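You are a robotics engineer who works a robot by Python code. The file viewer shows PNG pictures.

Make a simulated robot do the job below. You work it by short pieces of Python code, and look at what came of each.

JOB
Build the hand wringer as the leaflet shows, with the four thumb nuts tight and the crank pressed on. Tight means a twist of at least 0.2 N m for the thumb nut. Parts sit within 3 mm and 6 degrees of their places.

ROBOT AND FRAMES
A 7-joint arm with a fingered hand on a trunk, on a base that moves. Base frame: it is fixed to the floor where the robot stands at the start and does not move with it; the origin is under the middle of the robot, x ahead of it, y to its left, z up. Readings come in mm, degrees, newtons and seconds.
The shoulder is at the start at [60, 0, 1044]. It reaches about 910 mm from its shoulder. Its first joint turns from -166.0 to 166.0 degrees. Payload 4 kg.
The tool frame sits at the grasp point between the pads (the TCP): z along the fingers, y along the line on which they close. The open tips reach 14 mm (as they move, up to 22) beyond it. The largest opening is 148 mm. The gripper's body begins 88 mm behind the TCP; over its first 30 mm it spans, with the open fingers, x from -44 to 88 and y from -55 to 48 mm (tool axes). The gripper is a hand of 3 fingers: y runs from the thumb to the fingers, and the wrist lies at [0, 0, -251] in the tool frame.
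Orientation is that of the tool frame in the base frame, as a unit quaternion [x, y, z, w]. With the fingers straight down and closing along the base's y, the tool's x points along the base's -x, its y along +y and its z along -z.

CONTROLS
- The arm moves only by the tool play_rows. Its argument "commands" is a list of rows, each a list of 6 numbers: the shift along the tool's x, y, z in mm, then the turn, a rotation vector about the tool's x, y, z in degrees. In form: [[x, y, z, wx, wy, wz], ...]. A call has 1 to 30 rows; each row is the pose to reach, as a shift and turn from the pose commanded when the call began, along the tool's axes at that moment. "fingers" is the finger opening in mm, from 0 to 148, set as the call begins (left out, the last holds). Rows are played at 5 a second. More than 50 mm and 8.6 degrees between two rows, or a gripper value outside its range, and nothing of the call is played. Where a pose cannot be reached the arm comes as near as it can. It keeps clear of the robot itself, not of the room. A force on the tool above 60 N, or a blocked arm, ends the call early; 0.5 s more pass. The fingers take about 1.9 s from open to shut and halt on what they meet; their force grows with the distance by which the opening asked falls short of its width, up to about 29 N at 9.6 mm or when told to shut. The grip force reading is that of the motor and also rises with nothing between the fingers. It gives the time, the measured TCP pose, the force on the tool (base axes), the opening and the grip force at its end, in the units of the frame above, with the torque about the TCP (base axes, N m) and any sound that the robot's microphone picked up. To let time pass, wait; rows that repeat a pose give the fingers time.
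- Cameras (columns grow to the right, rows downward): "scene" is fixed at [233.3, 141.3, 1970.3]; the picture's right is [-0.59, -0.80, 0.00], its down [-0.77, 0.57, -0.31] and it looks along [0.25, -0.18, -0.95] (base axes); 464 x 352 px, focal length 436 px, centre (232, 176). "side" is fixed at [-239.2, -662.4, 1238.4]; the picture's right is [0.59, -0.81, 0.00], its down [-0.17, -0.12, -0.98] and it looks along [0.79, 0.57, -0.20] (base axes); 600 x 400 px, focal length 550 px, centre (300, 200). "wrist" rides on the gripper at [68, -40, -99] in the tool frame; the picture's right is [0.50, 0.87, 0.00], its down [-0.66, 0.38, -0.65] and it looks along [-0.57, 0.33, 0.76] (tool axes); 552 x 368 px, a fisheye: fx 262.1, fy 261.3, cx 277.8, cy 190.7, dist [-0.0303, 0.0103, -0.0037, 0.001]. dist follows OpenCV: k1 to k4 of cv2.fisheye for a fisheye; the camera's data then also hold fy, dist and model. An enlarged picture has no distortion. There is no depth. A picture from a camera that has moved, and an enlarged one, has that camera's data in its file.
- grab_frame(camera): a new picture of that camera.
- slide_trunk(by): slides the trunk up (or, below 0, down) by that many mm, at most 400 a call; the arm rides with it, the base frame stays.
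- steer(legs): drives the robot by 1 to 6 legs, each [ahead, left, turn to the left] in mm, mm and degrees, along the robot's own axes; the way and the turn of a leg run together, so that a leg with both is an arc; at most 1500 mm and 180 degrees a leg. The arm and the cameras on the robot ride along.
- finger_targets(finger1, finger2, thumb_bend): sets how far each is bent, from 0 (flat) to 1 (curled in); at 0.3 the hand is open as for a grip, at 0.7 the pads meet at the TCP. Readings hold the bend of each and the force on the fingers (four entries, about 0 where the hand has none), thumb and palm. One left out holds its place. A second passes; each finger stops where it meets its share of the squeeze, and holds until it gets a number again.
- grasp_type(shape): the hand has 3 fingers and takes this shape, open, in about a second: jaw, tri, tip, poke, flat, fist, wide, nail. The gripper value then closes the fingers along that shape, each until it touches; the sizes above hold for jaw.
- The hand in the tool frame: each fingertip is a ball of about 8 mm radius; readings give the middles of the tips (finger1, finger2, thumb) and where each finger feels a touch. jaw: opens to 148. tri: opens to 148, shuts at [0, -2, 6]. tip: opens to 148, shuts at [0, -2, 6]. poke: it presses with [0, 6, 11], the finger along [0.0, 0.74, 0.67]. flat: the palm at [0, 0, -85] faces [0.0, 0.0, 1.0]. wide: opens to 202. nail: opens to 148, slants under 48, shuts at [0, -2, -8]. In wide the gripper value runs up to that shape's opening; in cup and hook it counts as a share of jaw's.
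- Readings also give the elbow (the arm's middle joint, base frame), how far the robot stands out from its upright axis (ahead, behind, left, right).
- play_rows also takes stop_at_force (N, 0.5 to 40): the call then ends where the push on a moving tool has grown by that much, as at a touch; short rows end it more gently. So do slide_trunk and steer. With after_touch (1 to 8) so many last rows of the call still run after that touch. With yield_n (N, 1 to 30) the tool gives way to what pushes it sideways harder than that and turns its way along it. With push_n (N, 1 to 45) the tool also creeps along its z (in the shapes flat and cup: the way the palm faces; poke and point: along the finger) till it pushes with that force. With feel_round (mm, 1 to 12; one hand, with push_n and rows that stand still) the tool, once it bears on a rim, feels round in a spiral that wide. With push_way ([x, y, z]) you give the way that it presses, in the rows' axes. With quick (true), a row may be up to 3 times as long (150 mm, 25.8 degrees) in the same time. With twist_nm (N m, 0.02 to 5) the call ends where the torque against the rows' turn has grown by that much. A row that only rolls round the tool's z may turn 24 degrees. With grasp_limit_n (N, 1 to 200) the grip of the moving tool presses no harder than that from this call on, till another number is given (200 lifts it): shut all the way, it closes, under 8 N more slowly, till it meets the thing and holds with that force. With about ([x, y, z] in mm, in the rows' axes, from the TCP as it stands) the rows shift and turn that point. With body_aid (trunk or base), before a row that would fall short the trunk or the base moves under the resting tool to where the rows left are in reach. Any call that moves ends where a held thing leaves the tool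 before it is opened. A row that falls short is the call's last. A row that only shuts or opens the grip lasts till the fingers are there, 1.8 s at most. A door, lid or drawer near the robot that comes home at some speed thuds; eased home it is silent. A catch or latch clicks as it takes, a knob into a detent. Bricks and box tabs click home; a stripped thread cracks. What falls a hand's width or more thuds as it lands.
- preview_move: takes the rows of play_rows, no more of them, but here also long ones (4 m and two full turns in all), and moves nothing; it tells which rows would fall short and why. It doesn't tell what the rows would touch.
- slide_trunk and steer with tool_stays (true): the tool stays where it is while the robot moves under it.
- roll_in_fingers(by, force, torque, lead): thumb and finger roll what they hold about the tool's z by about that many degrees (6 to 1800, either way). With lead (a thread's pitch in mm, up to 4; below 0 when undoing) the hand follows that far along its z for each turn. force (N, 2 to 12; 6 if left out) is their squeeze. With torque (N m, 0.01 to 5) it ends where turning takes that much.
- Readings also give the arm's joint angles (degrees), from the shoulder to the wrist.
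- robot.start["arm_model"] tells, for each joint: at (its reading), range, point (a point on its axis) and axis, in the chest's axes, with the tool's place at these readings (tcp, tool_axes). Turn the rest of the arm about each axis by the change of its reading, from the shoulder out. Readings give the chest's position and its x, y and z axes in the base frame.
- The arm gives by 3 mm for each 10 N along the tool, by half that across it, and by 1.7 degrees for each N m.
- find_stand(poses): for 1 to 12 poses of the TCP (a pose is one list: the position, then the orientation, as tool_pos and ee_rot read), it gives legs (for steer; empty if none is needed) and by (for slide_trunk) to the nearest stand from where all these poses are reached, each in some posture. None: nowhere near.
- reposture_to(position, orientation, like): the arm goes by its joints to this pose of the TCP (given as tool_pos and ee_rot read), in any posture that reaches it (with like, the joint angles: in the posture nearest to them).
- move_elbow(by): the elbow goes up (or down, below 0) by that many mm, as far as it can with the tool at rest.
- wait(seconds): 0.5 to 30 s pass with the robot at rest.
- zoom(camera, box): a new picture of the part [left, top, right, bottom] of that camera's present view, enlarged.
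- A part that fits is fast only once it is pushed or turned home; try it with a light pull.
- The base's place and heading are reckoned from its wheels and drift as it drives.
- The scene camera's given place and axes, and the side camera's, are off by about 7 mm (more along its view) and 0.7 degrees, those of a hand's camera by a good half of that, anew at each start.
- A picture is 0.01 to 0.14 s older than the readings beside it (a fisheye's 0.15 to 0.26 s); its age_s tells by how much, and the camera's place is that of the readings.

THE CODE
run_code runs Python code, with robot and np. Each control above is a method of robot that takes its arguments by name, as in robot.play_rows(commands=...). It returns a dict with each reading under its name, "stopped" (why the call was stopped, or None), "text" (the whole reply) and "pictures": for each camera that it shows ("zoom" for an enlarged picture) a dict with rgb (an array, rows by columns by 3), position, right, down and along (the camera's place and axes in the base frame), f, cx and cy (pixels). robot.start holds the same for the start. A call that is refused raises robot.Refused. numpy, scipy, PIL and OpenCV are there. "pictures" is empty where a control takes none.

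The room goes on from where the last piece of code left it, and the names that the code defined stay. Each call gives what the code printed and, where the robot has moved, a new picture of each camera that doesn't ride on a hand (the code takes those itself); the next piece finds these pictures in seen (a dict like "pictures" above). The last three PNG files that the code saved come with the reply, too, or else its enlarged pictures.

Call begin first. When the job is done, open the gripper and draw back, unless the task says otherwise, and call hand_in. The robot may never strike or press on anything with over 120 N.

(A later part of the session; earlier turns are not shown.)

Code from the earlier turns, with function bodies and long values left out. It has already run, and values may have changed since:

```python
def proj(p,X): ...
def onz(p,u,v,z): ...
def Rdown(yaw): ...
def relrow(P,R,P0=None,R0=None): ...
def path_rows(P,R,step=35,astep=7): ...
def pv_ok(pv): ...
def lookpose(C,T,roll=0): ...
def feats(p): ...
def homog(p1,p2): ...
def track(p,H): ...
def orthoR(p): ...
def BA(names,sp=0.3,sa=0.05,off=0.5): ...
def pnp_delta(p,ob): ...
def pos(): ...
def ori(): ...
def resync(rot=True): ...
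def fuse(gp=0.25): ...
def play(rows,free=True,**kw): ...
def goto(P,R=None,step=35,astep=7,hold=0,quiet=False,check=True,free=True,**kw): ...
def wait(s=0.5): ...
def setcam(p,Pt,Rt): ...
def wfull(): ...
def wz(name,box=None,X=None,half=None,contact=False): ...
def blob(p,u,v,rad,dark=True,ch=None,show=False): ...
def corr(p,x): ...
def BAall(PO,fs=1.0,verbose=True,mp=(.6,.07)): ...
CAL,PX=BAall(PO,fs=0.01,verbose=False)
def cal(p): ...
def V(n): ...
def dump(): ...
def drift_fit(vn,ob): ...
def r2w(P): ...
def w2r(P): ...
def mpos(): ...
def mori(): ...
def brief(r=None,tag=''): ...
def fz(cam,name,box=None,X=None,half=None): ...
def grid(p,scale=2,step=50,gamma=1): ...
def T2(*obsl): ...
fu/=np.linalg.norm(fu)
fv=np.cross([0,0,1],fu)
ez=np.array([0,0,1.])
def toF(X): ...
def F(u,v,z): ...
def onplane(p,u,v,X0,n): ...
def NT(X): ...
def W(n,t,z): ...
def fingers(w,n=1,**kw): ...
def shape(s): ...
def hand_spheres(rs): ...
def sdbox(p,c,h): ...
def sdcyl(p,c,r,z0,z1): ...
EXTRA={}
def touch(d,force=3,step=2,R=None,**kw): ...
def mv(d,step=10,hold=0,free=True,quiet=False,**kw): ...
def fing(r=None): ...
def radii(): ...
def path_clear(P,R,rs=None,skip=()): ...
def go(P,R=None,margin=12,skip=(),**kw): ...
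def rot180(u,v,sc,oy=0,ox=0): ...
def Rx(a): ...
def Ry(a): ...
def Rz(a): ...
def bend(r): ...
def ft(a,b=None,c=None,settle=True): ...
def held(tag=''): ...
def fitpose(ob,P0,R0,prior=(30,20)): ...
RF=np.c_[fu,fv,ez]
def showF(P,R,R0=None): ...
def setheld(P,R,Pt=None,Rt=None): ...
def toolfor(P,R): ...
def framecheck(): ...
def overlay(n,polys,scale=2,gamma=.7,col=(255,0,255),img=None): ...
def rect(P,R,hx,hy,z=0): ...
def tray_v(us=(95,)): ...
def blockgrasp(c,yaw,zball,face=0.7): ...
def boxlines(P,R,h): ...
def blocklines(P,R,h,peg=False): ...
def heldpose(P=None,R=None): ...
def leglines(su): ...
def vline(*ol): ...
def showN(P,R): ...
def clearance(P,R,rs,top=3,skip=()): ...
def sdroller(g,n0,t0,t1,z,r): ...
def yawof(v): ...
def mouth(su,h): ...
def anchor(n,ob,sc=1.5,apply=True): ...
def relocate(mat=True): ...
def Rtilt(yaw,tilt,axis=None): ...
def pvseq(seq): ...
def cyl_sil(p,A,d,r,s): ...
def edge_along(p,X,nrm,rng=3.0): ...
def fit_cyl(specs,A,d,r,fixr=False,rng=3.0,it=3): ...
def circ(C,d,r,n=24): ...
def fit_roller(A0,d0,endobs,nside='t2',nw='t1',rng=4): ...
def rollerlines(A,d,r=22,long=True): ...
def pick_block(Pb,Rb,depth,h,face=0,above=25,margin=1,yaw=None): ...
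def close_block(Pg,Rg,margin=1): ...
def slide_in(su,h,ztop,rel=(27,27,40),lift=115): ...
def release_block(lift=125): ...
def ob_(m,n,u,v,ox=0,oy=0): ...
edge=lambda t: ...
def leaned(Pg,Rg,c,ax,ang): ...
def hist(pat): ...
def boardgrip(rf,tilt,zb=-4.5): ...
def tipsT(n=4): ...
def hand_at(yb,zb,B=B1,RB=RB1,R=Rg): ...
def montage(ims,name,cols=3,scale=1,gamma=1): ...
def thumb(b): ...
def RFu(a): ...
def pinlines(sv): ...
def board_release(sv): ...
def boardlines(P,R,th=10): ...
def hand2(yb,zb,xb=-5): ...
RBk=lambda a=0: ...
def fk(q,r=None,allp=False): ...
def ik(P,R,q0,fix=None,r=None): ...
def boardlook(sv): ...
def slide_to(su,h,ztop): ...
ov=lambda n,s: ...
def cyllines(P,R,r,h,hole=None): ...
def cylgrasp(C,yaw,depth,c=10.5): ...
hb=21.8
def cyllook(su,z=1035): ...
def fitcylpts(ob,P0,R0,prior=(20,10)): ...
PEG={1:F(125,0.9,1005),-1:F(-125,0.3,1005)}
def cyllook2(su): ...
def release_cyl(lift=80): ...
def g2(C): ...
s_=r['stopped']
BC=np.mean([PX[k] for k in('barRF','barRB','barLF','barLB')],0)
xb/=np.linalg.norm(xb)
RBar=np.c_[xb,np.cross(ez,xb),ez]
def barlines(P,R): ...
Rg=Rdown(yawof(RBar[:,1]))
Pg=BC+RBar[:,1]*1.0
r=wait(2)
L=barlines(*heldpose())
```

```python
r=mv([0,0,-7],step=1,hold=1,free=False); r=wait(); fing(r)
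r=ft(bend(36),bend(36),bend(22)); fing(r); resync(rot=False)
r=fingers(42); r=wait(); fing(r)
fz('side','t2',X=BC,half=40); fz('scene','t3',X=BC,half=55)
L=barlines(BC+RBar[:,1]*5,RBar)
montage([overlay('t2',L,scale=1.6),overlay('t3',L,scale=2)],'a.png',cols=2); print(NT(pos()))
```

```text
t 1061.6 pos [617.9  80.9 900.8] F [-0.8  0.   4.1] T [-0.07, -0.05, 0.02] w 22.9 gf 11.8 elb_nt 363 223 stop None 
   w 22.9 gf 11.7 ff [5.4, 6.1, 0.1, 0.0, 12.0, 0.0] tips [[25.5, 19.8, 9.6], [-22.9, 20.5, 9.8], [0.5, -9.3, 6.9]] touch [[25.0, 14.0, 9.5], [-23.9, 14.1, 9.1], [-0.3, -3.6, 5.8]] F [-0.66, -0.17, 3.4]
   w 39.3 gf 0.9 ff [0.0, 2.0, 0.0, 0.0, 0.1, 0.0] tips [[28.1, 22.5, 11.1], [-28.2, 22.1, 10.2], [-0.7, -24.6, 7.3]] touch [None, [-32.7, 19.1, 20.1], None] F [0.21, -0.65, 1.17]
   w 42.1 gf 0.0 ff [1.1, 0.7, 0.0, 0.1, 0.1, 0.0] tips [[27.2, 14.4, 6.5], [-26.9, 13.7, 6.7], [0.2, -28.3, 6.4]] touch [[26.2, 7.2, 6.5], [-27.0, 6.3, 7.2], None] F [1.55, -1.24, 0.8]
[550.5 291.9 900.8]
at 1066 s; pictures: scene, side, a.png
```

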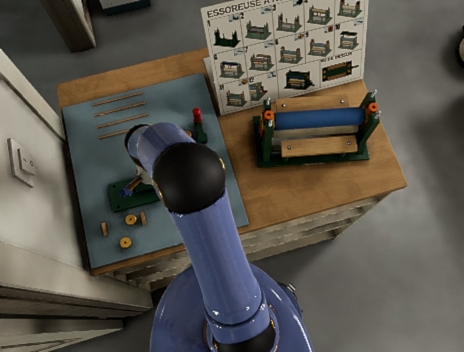

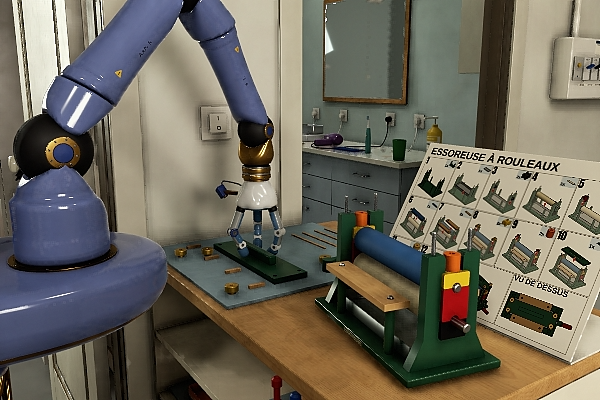

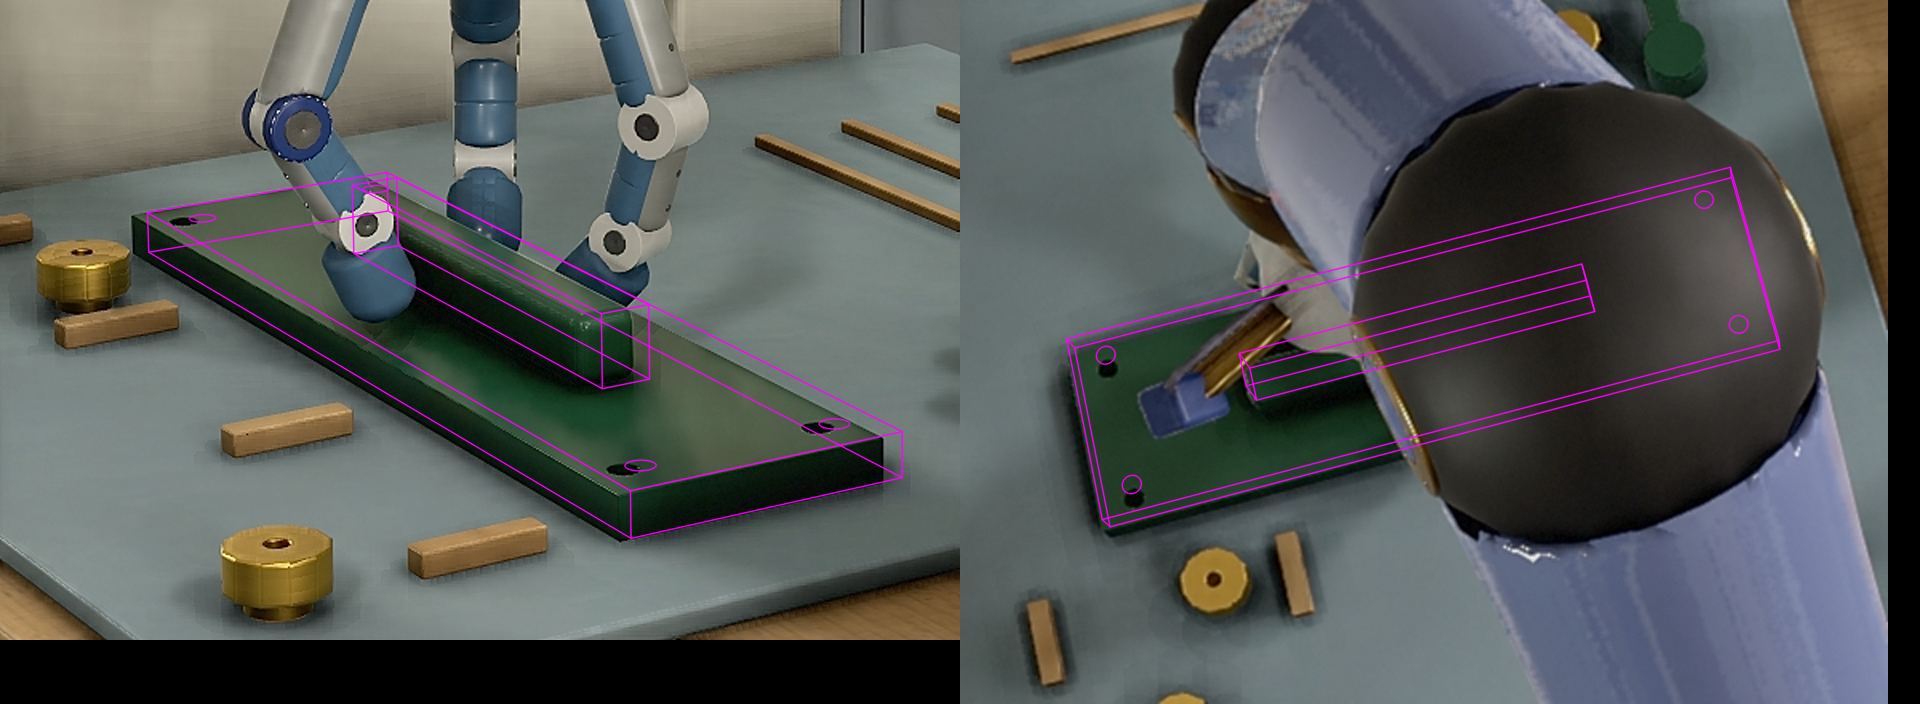

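```python
Pg=BC+RBar[:,1]*4.5; Pg[2]=899.5
go(Pg,Rg,step=1.5,margin=5,free=False)
r=play([[0]*6]*2,fingers=0.,grasp_limit_n=26); r=wait(1); fing(r); print(r['bend'])
r=mv([0,0,12],step=1,hold=3,free=False); r=wait(2); fing(r); brief(r)
setheld(BC+[0,0,8],RBar)
wz('t1',box=[118,0,438,320]); fz('side','t2',X=BC,half=40)
L=barlines(*heldpose())
montage([overlay('t1',L,scale=1.5),overlay('t2',L,scale=1.6)],'a.png',cols=2)
```

```text
t 1067.1 pos [622.6  80.  898.1] F [-0.3  0.4 -0.7] T [-0.01, -0.02, 0.03] w 41.1 gf 0.2 elb_nt 368 223 stop None 
   w 18.4 gf 26.0 ff [20.3, 24.5, 0.0, 0.1, 27.1, 0.1] tips [[7.8, 7.6, 1.8], [-3.6, 7.0, 5.3], [0.3, -20.6, 5.2]] touch [[5.6, 3.5, 4.0], [-1.0, 3.5, 4.4], [0.2, -15.6, 4.9]] F [0.93, -1.26, -0.02]
[0.7, 0.71, 0.63]
 t 1072.8 pos [625.1  80.2 910.3] F [-0.1  0.4 -8.3] T [-0.03, -0.07, 0.01] w 17.5 gf 25.6 elb_nt 363 222 stop None 
   w 17.5 gf 25.9 ff [18.1, 30.3, 0.0, 0.0, 30.5, 0.0] tips [[4.0, 7.0, 1.3], [-5.2, 6.1, 6.0], [0.3, -20.6, 6.2]] touch [[1.5, 4.1, 3.1], [-3.1, 1.9, 5.6], [0.6, -17.0, 6.9]] F [0.1, 0.14, -7.95]
 t 1074.8 pos [625.1  80.2 910.2] F [ 0.7  0.3 -7.6] T [-0.04, -0.07, 0.01] w 17.5 gf 25.9 elb_nt 363 222 stop None
at 1075 s; pictures: scene, side, a.png
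```

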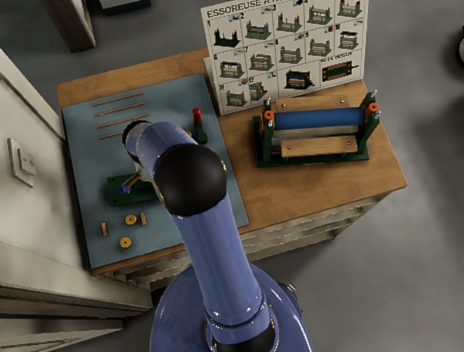

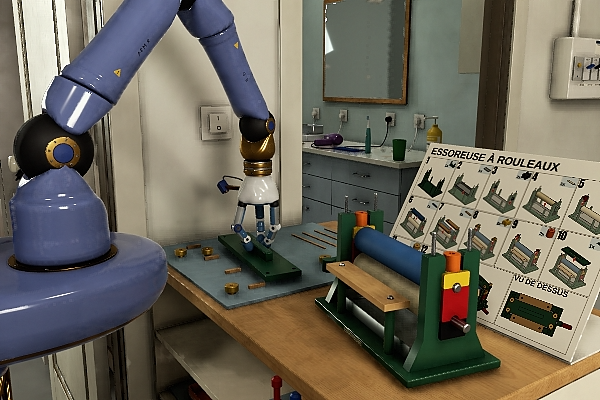

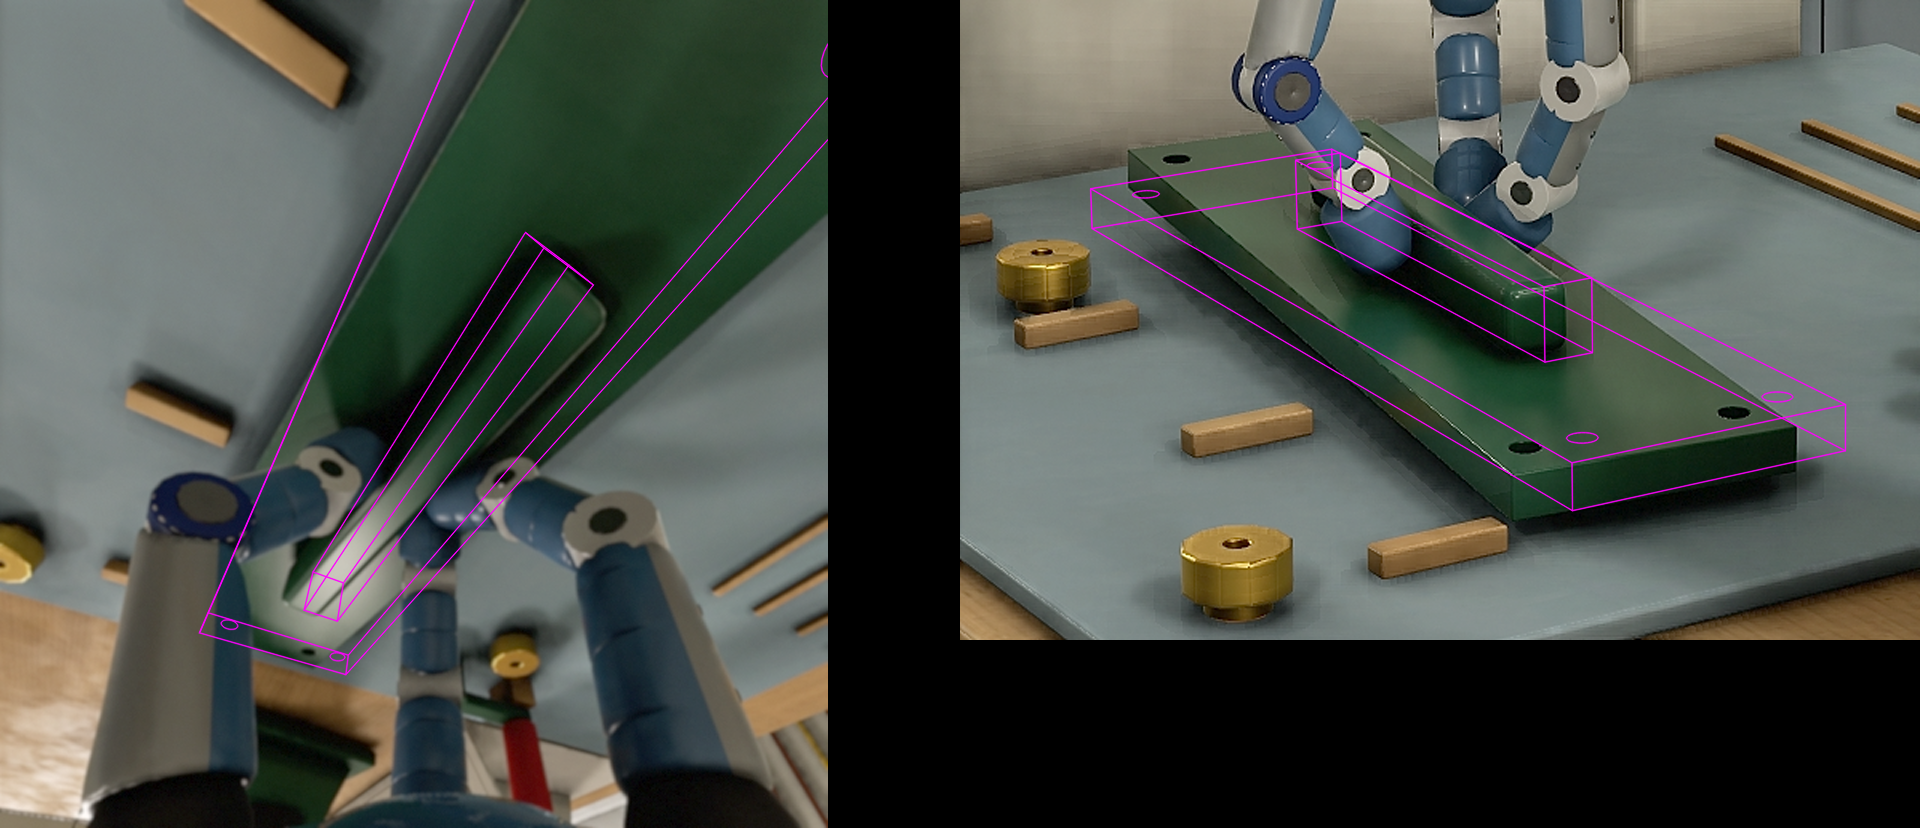

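```python
r=go(pos()+[0,0,-13],step=1,margin=0,stop_at_force=7,free=False); r=wait(); fing(r)
r=ft(bend(46),bend(46),bend(32)); fing(r)
r=go(pos()+[0,0,35],step=4,margin=0,stop_at_force=3); fing(r)
go(W(550,293,1010)); wait()
wz('t1',box=[118,0,438,320]); fz('side','t2',X=BC,half=40)
montage([grid(V('t1'),1.6,gamma=.55),grid(V('t2'),1.6,gamma=.55)],'a.png',cols=2)
```

```text
t 1077.6 pos [624.6  80.8 898. ] F [ 0.5 -0.4 -4.5] T [-0.07, 0.0, 0.01] w 18.1 gf 26.8 elb_nt 370 226 stop None 
   w 18.1 gf 25.6 ff [20.7, 27.4, 0.0, 0.0, 31.2, 0.0] tips [[4.0, 7.0, 1.3], [-6.1, 5.0, 5.7], [0.3, -20.6, 6.2]] touch [[2.4, 3.5, 2.0], [-4.3, 2.0, 5.1], [-0.7, -16.8, 6.0]] F [-0.08, -0.67, -5.34]
   w 53.7 gf 0.0 ff [0.1, 0.1, 0.1, 0.0, 0.0, 0.0] tips [[40.0, 24.0, 5.5], [-41.0, 22.9, 5.1], [0.3, -32.3, 5.4]] touch None F [0.08, 0.17, 0.23]
 t 1082.7 pos [624.4  81.1 932.7] F [ 0.3 -0.9 -0.8] T [-0.01, -0.02, 0.0] w 53.7 gf 0.1 elb_nt 350 214 stop None 
   w 53.7 gf 0.1 ff [0.0, 0.1, 0.1, 0.0, 0.0, 0.1] tips [[40.0, 24.0, 5.5], [-41.0, 22.9, 5.1], [0.3, -32.3, 5.4]] touch None F [0.3, -0.9, -0.8]
 t 1083.9 pos [ 618.7   81.7 1009.7] F [-0.1  0.  -0.1] T [0.01, -0.01, 0.04] w 53.6 gf 0.0 elb_nt 299 212 stop None
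at 1084 s; pictures: scene, side, a.png
```

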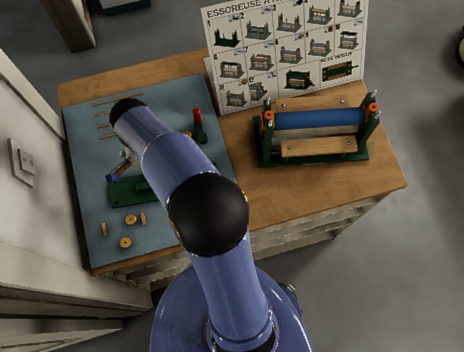

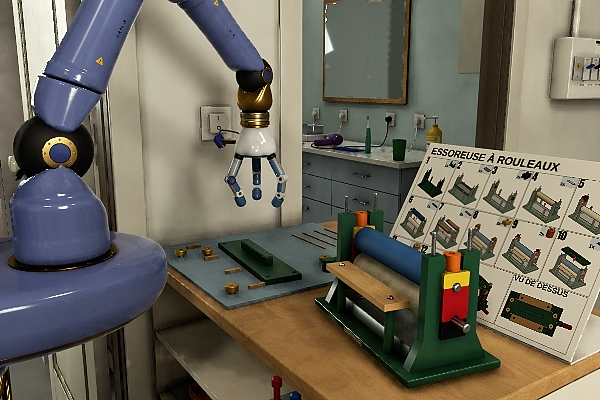

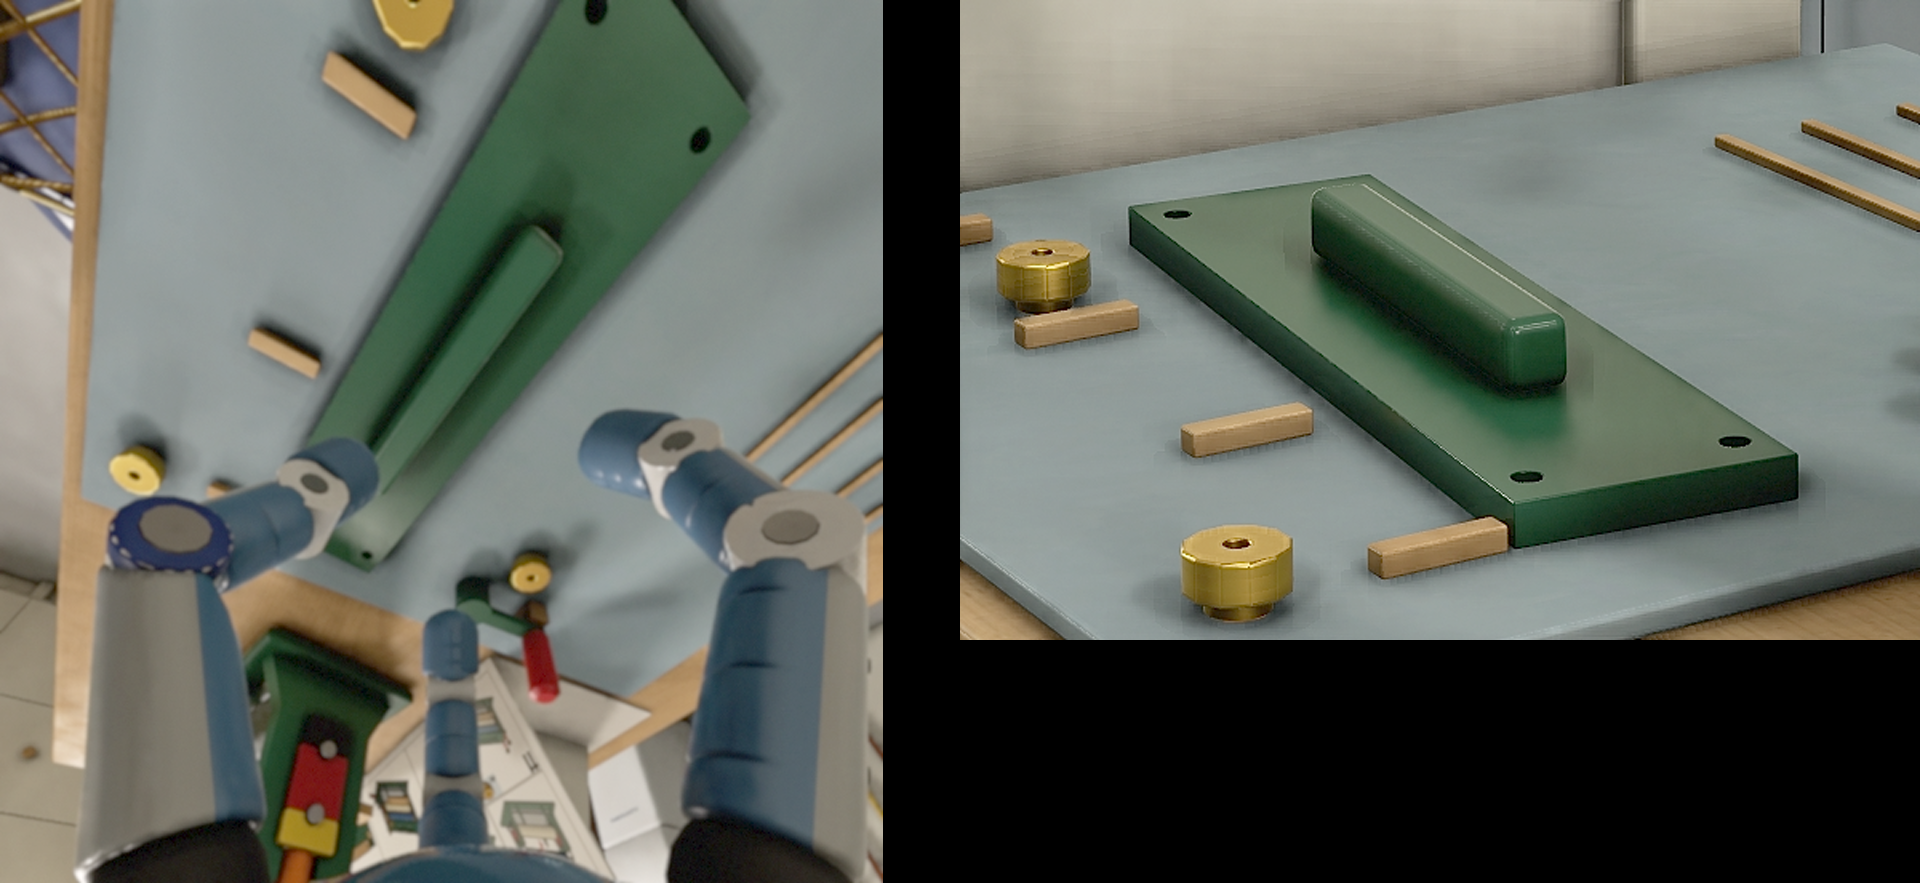

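```python
ob=[(m,'t2',u-960,v,1.6) for m,u,v in(([125,-28,0],1526,477),([125,28,0],1735,441),([-125,-28,0],1177,214),([139,-39,0],1515,503),([139,39,0],1798,455),([-139,-39,0],1129,208),([-139,39,0],1370,175))]
ob+=[(m,'t1',u,v,1.6) for m,u,v in(([-125,-28,0],595,10),([-125,28,0],700,140),([125,28,0],366,555))]
BC,RBar=fitpose(ob,BC,RBar,prior=(30,30,.2,.1,.1,20)); showN(BC,RBar)
Rg=Rdown(yawof(RBar[:,1])); Pg=BC+RBar[:,1]*2.0; Pg[2]=899
play([[0]*6],grasp_limit_n=26); r=ft(bend(36),bend(36),bend(24))
go(Pg+[0,0,25],Rg,step=10); wait(); r=go(Pg,Rg,step=3,margin=5,stop_at_force=2.5); fing(r)
if r['stopped']: raise RuntimeError('touch')
r=ft(bend(24),bend(24),bend(17)); fing(r)
r=ft(bend(18),bend(18),0.72); fing(r); print(r['bend'])
mv(-RBar[:,1]*3,step=1,free=False); r=wait(); fing(r)
r=ft(bend(16),bend(16),0.76); fing(r); print(r['bend'])
```

```text
fit residuals [0.4 0.3 0.3 1.5 1.  1.3 1.1 0.1 0.6 0.8]
  n,t,z [548.4 291.4 879.6] turn [-0. -0. -6.]
 t 1088.3 pos [618.5  79.5 925.4] F [-0.1  0.7 -0.5] T [-0.02, -0.02, 0.0] w 39.3 gf 0.1 elb_nt 350 219 stop None 
 t 1091.0 pos [616.9  80.4 897.9] F [-0.3 -0.1  0.2] T [0.02, -0.01, 0.03] w 39.3 gf 0.0 elb_nt 368 223 stop None 
   w 39.3 gf 0.0 ff [0.0, 0.0, 0.1, 0.0, 0.0, 0.1] tips [[33.0, 19.6, 6.2], [-32.8, 19.2, 6.3], [0.7, -23.7, 6.4]] touch None F [-0.3, -0.1, 0.2]
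   w 20.8 gf 6.4 ff [3.9, 3.7, 0.0, 0.0, 5.2, 0.1] tips [[20.1, 11.8, 4.3], [-19.9, 12.1, 5.0], [0.2, -18.1, 7.2]] touch [[19.5, 6.4, 5.1], [-19.6, 5.6, 5.4], [0.3, -12.3, 6.1]] F [1.96, -1.14, 0.07]
   w 18.2 gf 15.3 ff [8.3, 8.4, 0.0, 0.1, 13.5, 0.1] tips [[17.0, 10.5, 7.3], [-17.4, 11.1, 8.4], [0.1, -17.0, 9.1]] touch [[17.1, 6.1, 7.3], [-17.2, 6.6, 8.3], [0.5, -12.5, 9.0]] F [2.49, -2.04, 3.43]
[0.63, 0.62, 0.68]
 t 1095.0 pos [616.3  81.5 898.9] F [ 3.8 -1.2  3.4] T [0.04, 0.06, -0.03] w 18.2 gf 14.8 elb_nt 370 222 stop None 
   w 18.4 gf 15.3 ff [8.2, 8.8, 0.1, 0.0, 13.3, 0.0] tips [[17.0, 10.5, 7.3], [-17.2, 11.8, 8.8], [0.2, -18.2, 9.1]] touch [[16.9, 5.3, 7.7], [-16.9, 6.5, 7.3], [-0.2, -12.5, 8.9]] F [4.23, -0.97, 3.03]
   w 16.7 gf 24.9 ff [11.9, 11.8, 0.0, 0.0, 25.1, 0.1] tips [[15.8, 13.1, 7.1], [-15.1, 13.0, 7.4], [0.5, -13.9, 8.0]] touch [[15.8, 7.3, 7.3], [-15.1, 7.8, 6.5], [-0.2, -9.3, 7.7]] F [-0.82, 0.95, 0.58]
[0.63, 0.63, 0.68]
at 1097 s; pictures: scene, side
```

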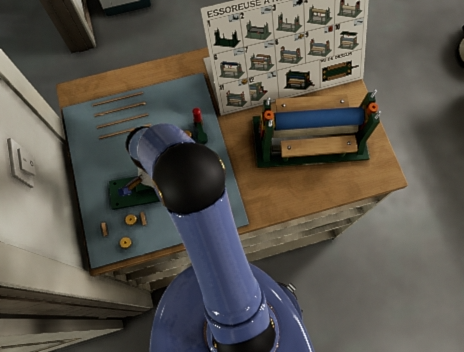

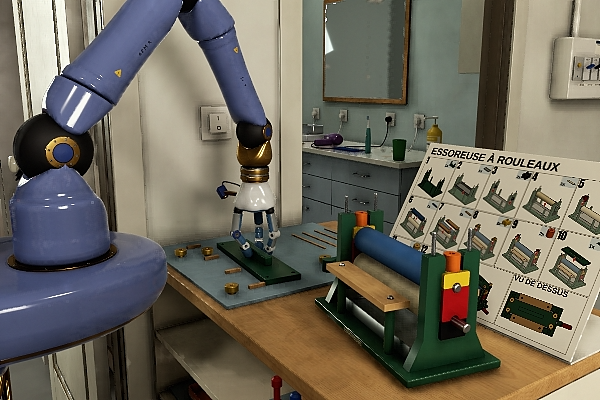

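```python
setheld(BC-RBar[:,1]*1-[0,0,2],RBar)
r=mv([0,0,16],step=1.5,hold=3,free=False); r=wait(1); fing(r); brief(r)
fz('side','t3',X=BC,half=40)
r=wait(6); fing(r)
fz('side','t2',X=BC,half=40)
L=barlines(*heldpose())
montage([overlay('t3',L,scale=1.55),overlay('t2',L,scale=1.55)],'a.png',cols=2)
```

```text
t 1099.8 pos [616.2  81.8 912. ] F [-0.4  0.2 -7.8] T [-0.01, 0.05, 0.0] w 16.7 gf 23.7 elb_nt 356 222 stop None 
   w 16.7 gf 23.2 ff [11.6, 11.8, 0.1, 0.0, 23.5, 0.0] tips [[15.8, 13.1, 7.1], [-15.1, 13.0, 7.4], [0.0, -14.8, 7.4]] touch [[15.5, 7.9, 6.9], [-14.8, 7.7, 7.0], [0.2, -9.7, 8.9]] F [0.22, -0.29, -7.89]
 t 1100.8 pos [616.2  81.8 911.9] F [ 0.2 -0.3 -8.5] T [-0.04, 0.01, 0.03] w 16.7 gf 23.2 elb_nt 356 222 stop None 
   w 16.7 gf 23.1 ff [11.6, 11.8, 0.1, 0.0, 23.5, 0.0] tips [[15.8, 13.1, 7.1], [-15.1, 13.0, 7.4], [0.0, -14.8, 7.4]] touch [[16.5, 8.5, 7.3], [-15.3, 7.5, 7.1], [0.0, -9.8, 7.5]] F [0.04, 0.08, -8.12]
at 1107 s; pictures: scene, side, a.png
```

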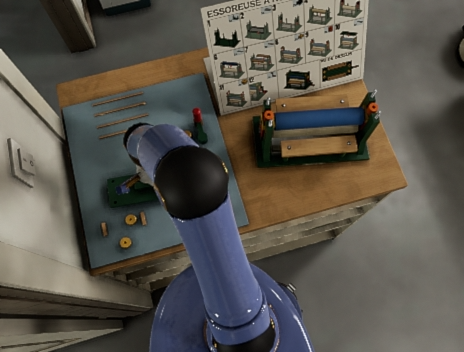

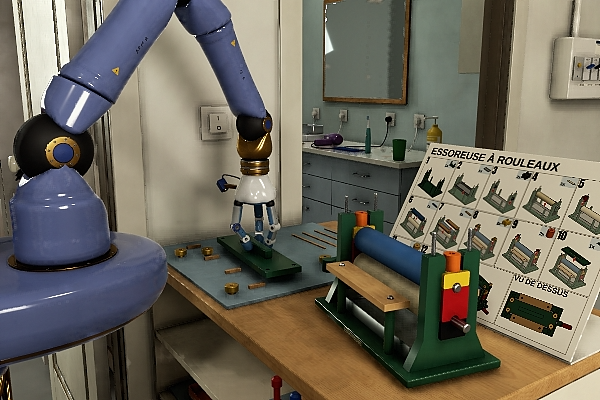

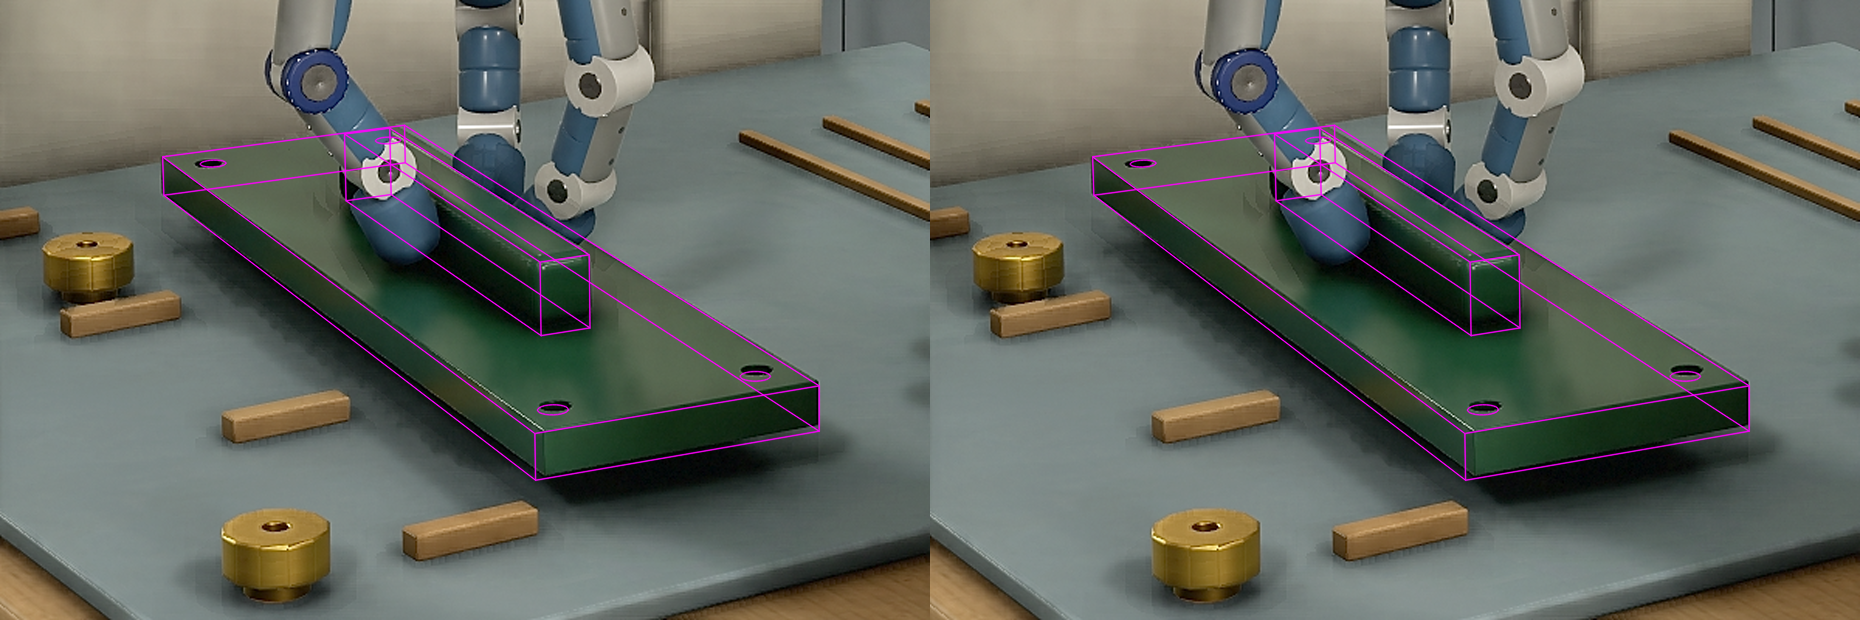

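```python
go(*toolfor(W(548,291,1110),RBar),step=14); held()
go(*toolfor(F(0,0,1110),RF),step=14,astep=2); held()
go(*toolfor(F(0,0,1082),RF),step=4,stop_at_force=3); r=wait(1); fing(r)
def barlook():
    wz('t1',X=F(-125,0,1075),half=75); fz('side','t2',X=F(125,0,1065),half=33); fz('side','t4',X=F(-125,0,1065),half=33); fz('scene','t3',X=F(-105,0,1075),half=29); fz('scene','t5',X=F(125,0,1075),half=29)
barlook()
montage([grid(V('t4'),1.55,gamma=.55),grid(V('t2'),1.55,gamma=.55),grid(V('t3'),2,gamma=.55),grid(V('t5'),2,gamma=.55)],'a.png',cols=2); montage([grid(V('t1'),1.5,gamma=.55)],'b.png',cols=1)
```

```text
t 1110.5 pos [ 617.3   81.3 1130.4] F [-0.6  0.  -7.4] T [0.0, 0.01, -0.03] w 16.3 gf 24.3 elb_nt 246 212 stop None 
 t 1116.9 pos [ 495.3 -309.2 1129.1] F [ 0.2  0.4 -8.2] T [-0.03, 0.02, 0.01] w 16.2 gf 24.2 elb_nt 314 86 stop None 
 t 1118.6 pos [ 495.1 -310.9 1101.1] F [-0.6 -0.3 -8.6] T [0.01, 0.01, 0.01] w 16.2 gf 24.5 elb_nt 318 83 stop None 
   w 16.2 gf 23.7 ff [11.9, 12.0, 0.0, 0.0, 24.2, 0.1] tips [[15.4, 12.3, 7.5], [-13.5, 12.8, 7.3], [0.0, -14.8, 7.4]] touch [[14.5, 8.1, 6.8], [-14.0, 8.2, 6.5], [-0.3, -10.3, 8.2]] F [0.06, 0.0, -8.2]
at 1120 s; pictures: scene, side, a.png, b.png
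```

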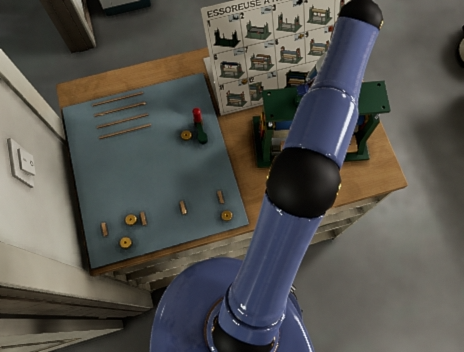

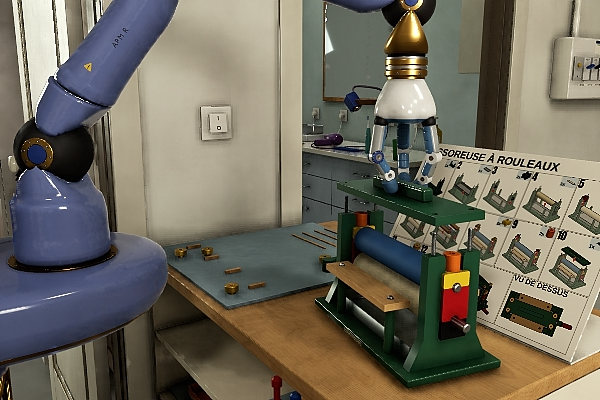

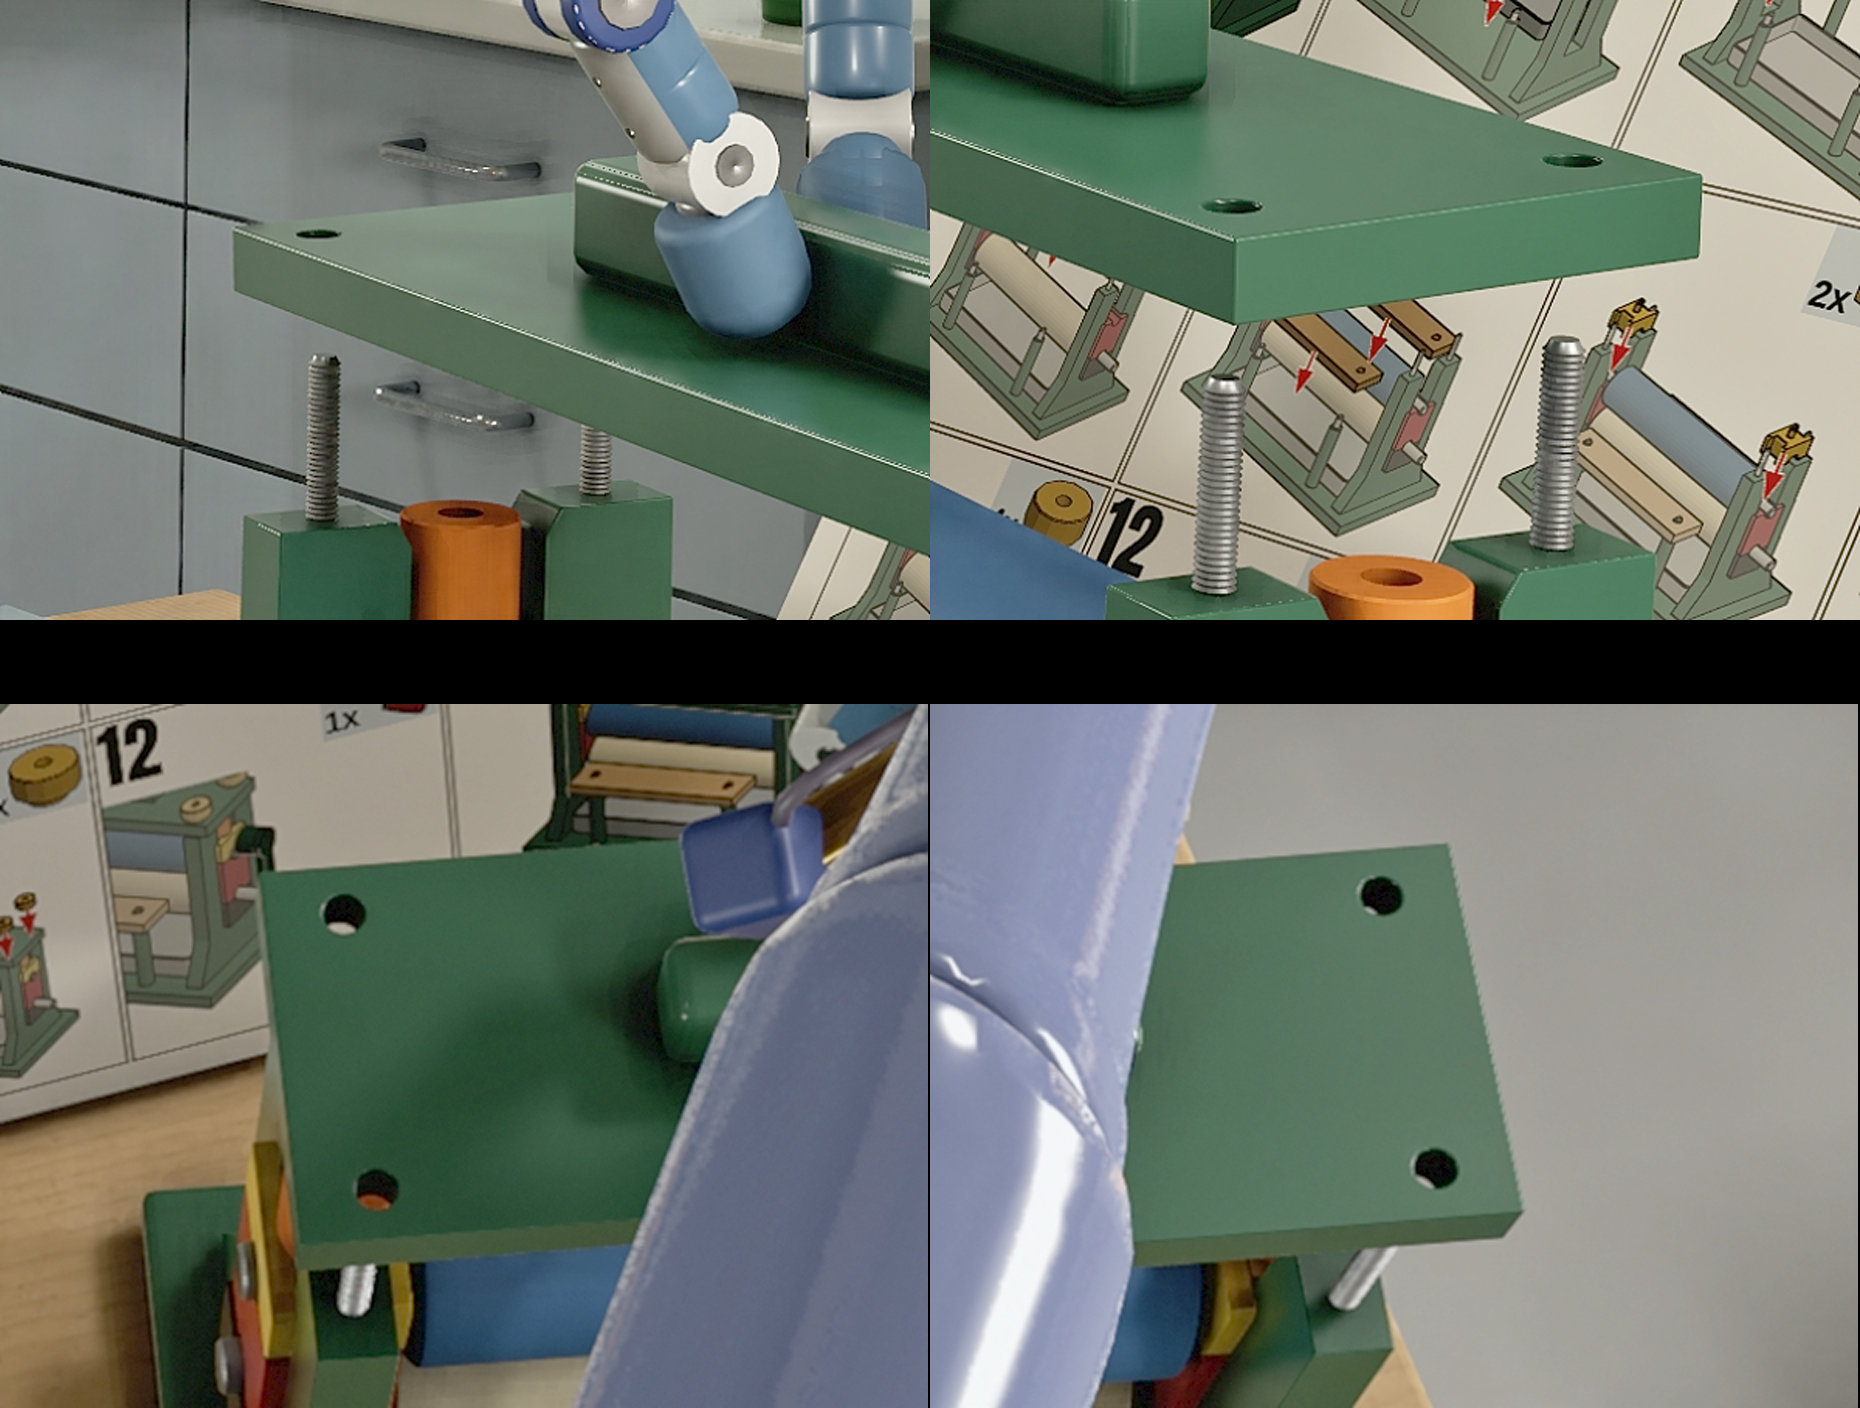

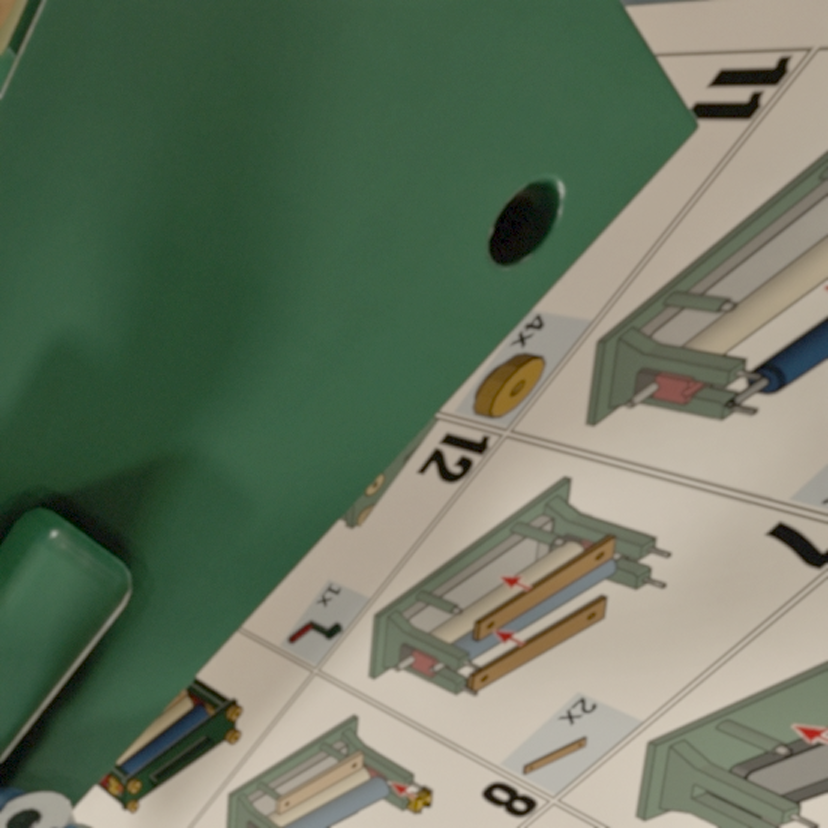

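```python
ob=[([-125,-28,0],'t4',319,234,1.55),([125,-28,0],'t2',1232-930,206,1.55),([125,28,0],'t2',1573-930,160,1.55),([-125,28,0],'t3',343,915-704,2),([-125,-28,0],'t3',377,1189-704,2),([125,28,0],'t5',1380-930,896-704,2),([125,-28,0],'t5',1434-930,1168-704,2)]
Pb,Rb=fitpose(ob,*heldpose()); showF(Pb,Rb)
for (su,sv),n,u,v in(((-1,-1),'t4',324,357),((1,-1),'t2',1223-930,379),((1,1),'t2',1564-930,340)):
    print(su,sv,proj(V(n),F(su*125,sv*28,1058.3))[0]*1.55,(u,v))
print('corner',toF(onz(V('t5'),(1523-930)/2,(1211-704)/2,Pb[2])),toF(onz(V('t5'),(1449-930)/2,(844-704)/2,Pb[2])))
setheld(Pb,Rb)
go(*toolfor(F(0,0,1072.5),RF),step=2,astep=.5,stop_at_force=3,free=False,hold=2); r=wait(1); fing(r)
def barlines(P,R): 
    return boxlines(P-R[:,2]*6,R,[140,38,6])+[circ(P+R@[su*125,sv*28,0],R[:,2],4) for su in(-1,1) for sv in(-1,1)]
def barshow():
    barlook(); L=barlines(*heldpose()); S=[[F(su*125,sv*28,1028),F(su*125,sv*28,1075)] for su in(-1,1) for sv in(-1,1)]
    ov=lambda n,s:overlay(n,L,scale=s,img=overlay(n,S,scale=s,gamma=.55,col=(0,255,255)))
    montage([ov('t4',1.55),ov('t2',1.55),ov('t3',2),ov('t5',2)],'a.png',cols=2)
barshow()
```

```text
fit residuals [0.4 0.2 0.3 0.3 0.1 0.2 0.3]
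  in frame [  -0.2   -0.8 1082. ] turn about u,v,z [1.36, -0.45, 0.35]
-1 -1 [323.  355.9] (324, 357)
1 -1 [292.  379.5] (293, 379)
1 1 [631.4 340. ] (634, 340)
corner [ 139.6  -38.2 1082. ] [ 140.4   38.5 1082. ]
 t 1121.3 pos [ 495.7 -311.2 1091. ] F [ 0.1 -0.4 -8.3] T [0.0, 0.0, 0.01] w 16.3 gf 24.5 elb_nt 324 75 stop None 
   w 16.3 gf 23.7 ff [12.0, 12.2, 0.0, 0.0, 24.2, 0.0] tips [[15.4, 12.3, 7.5], [-13.5, 12.8, 7.3], [0.0, -14.8, 7.4]] touch [[14.8, 8.2, 6.7], [-13.8, 8.3, 7.4], [-0.1, -9.8, 7.7]] F [-0.07, -0.05, -7.92]
at 1122 s; pictures: scene, side, a.png
```

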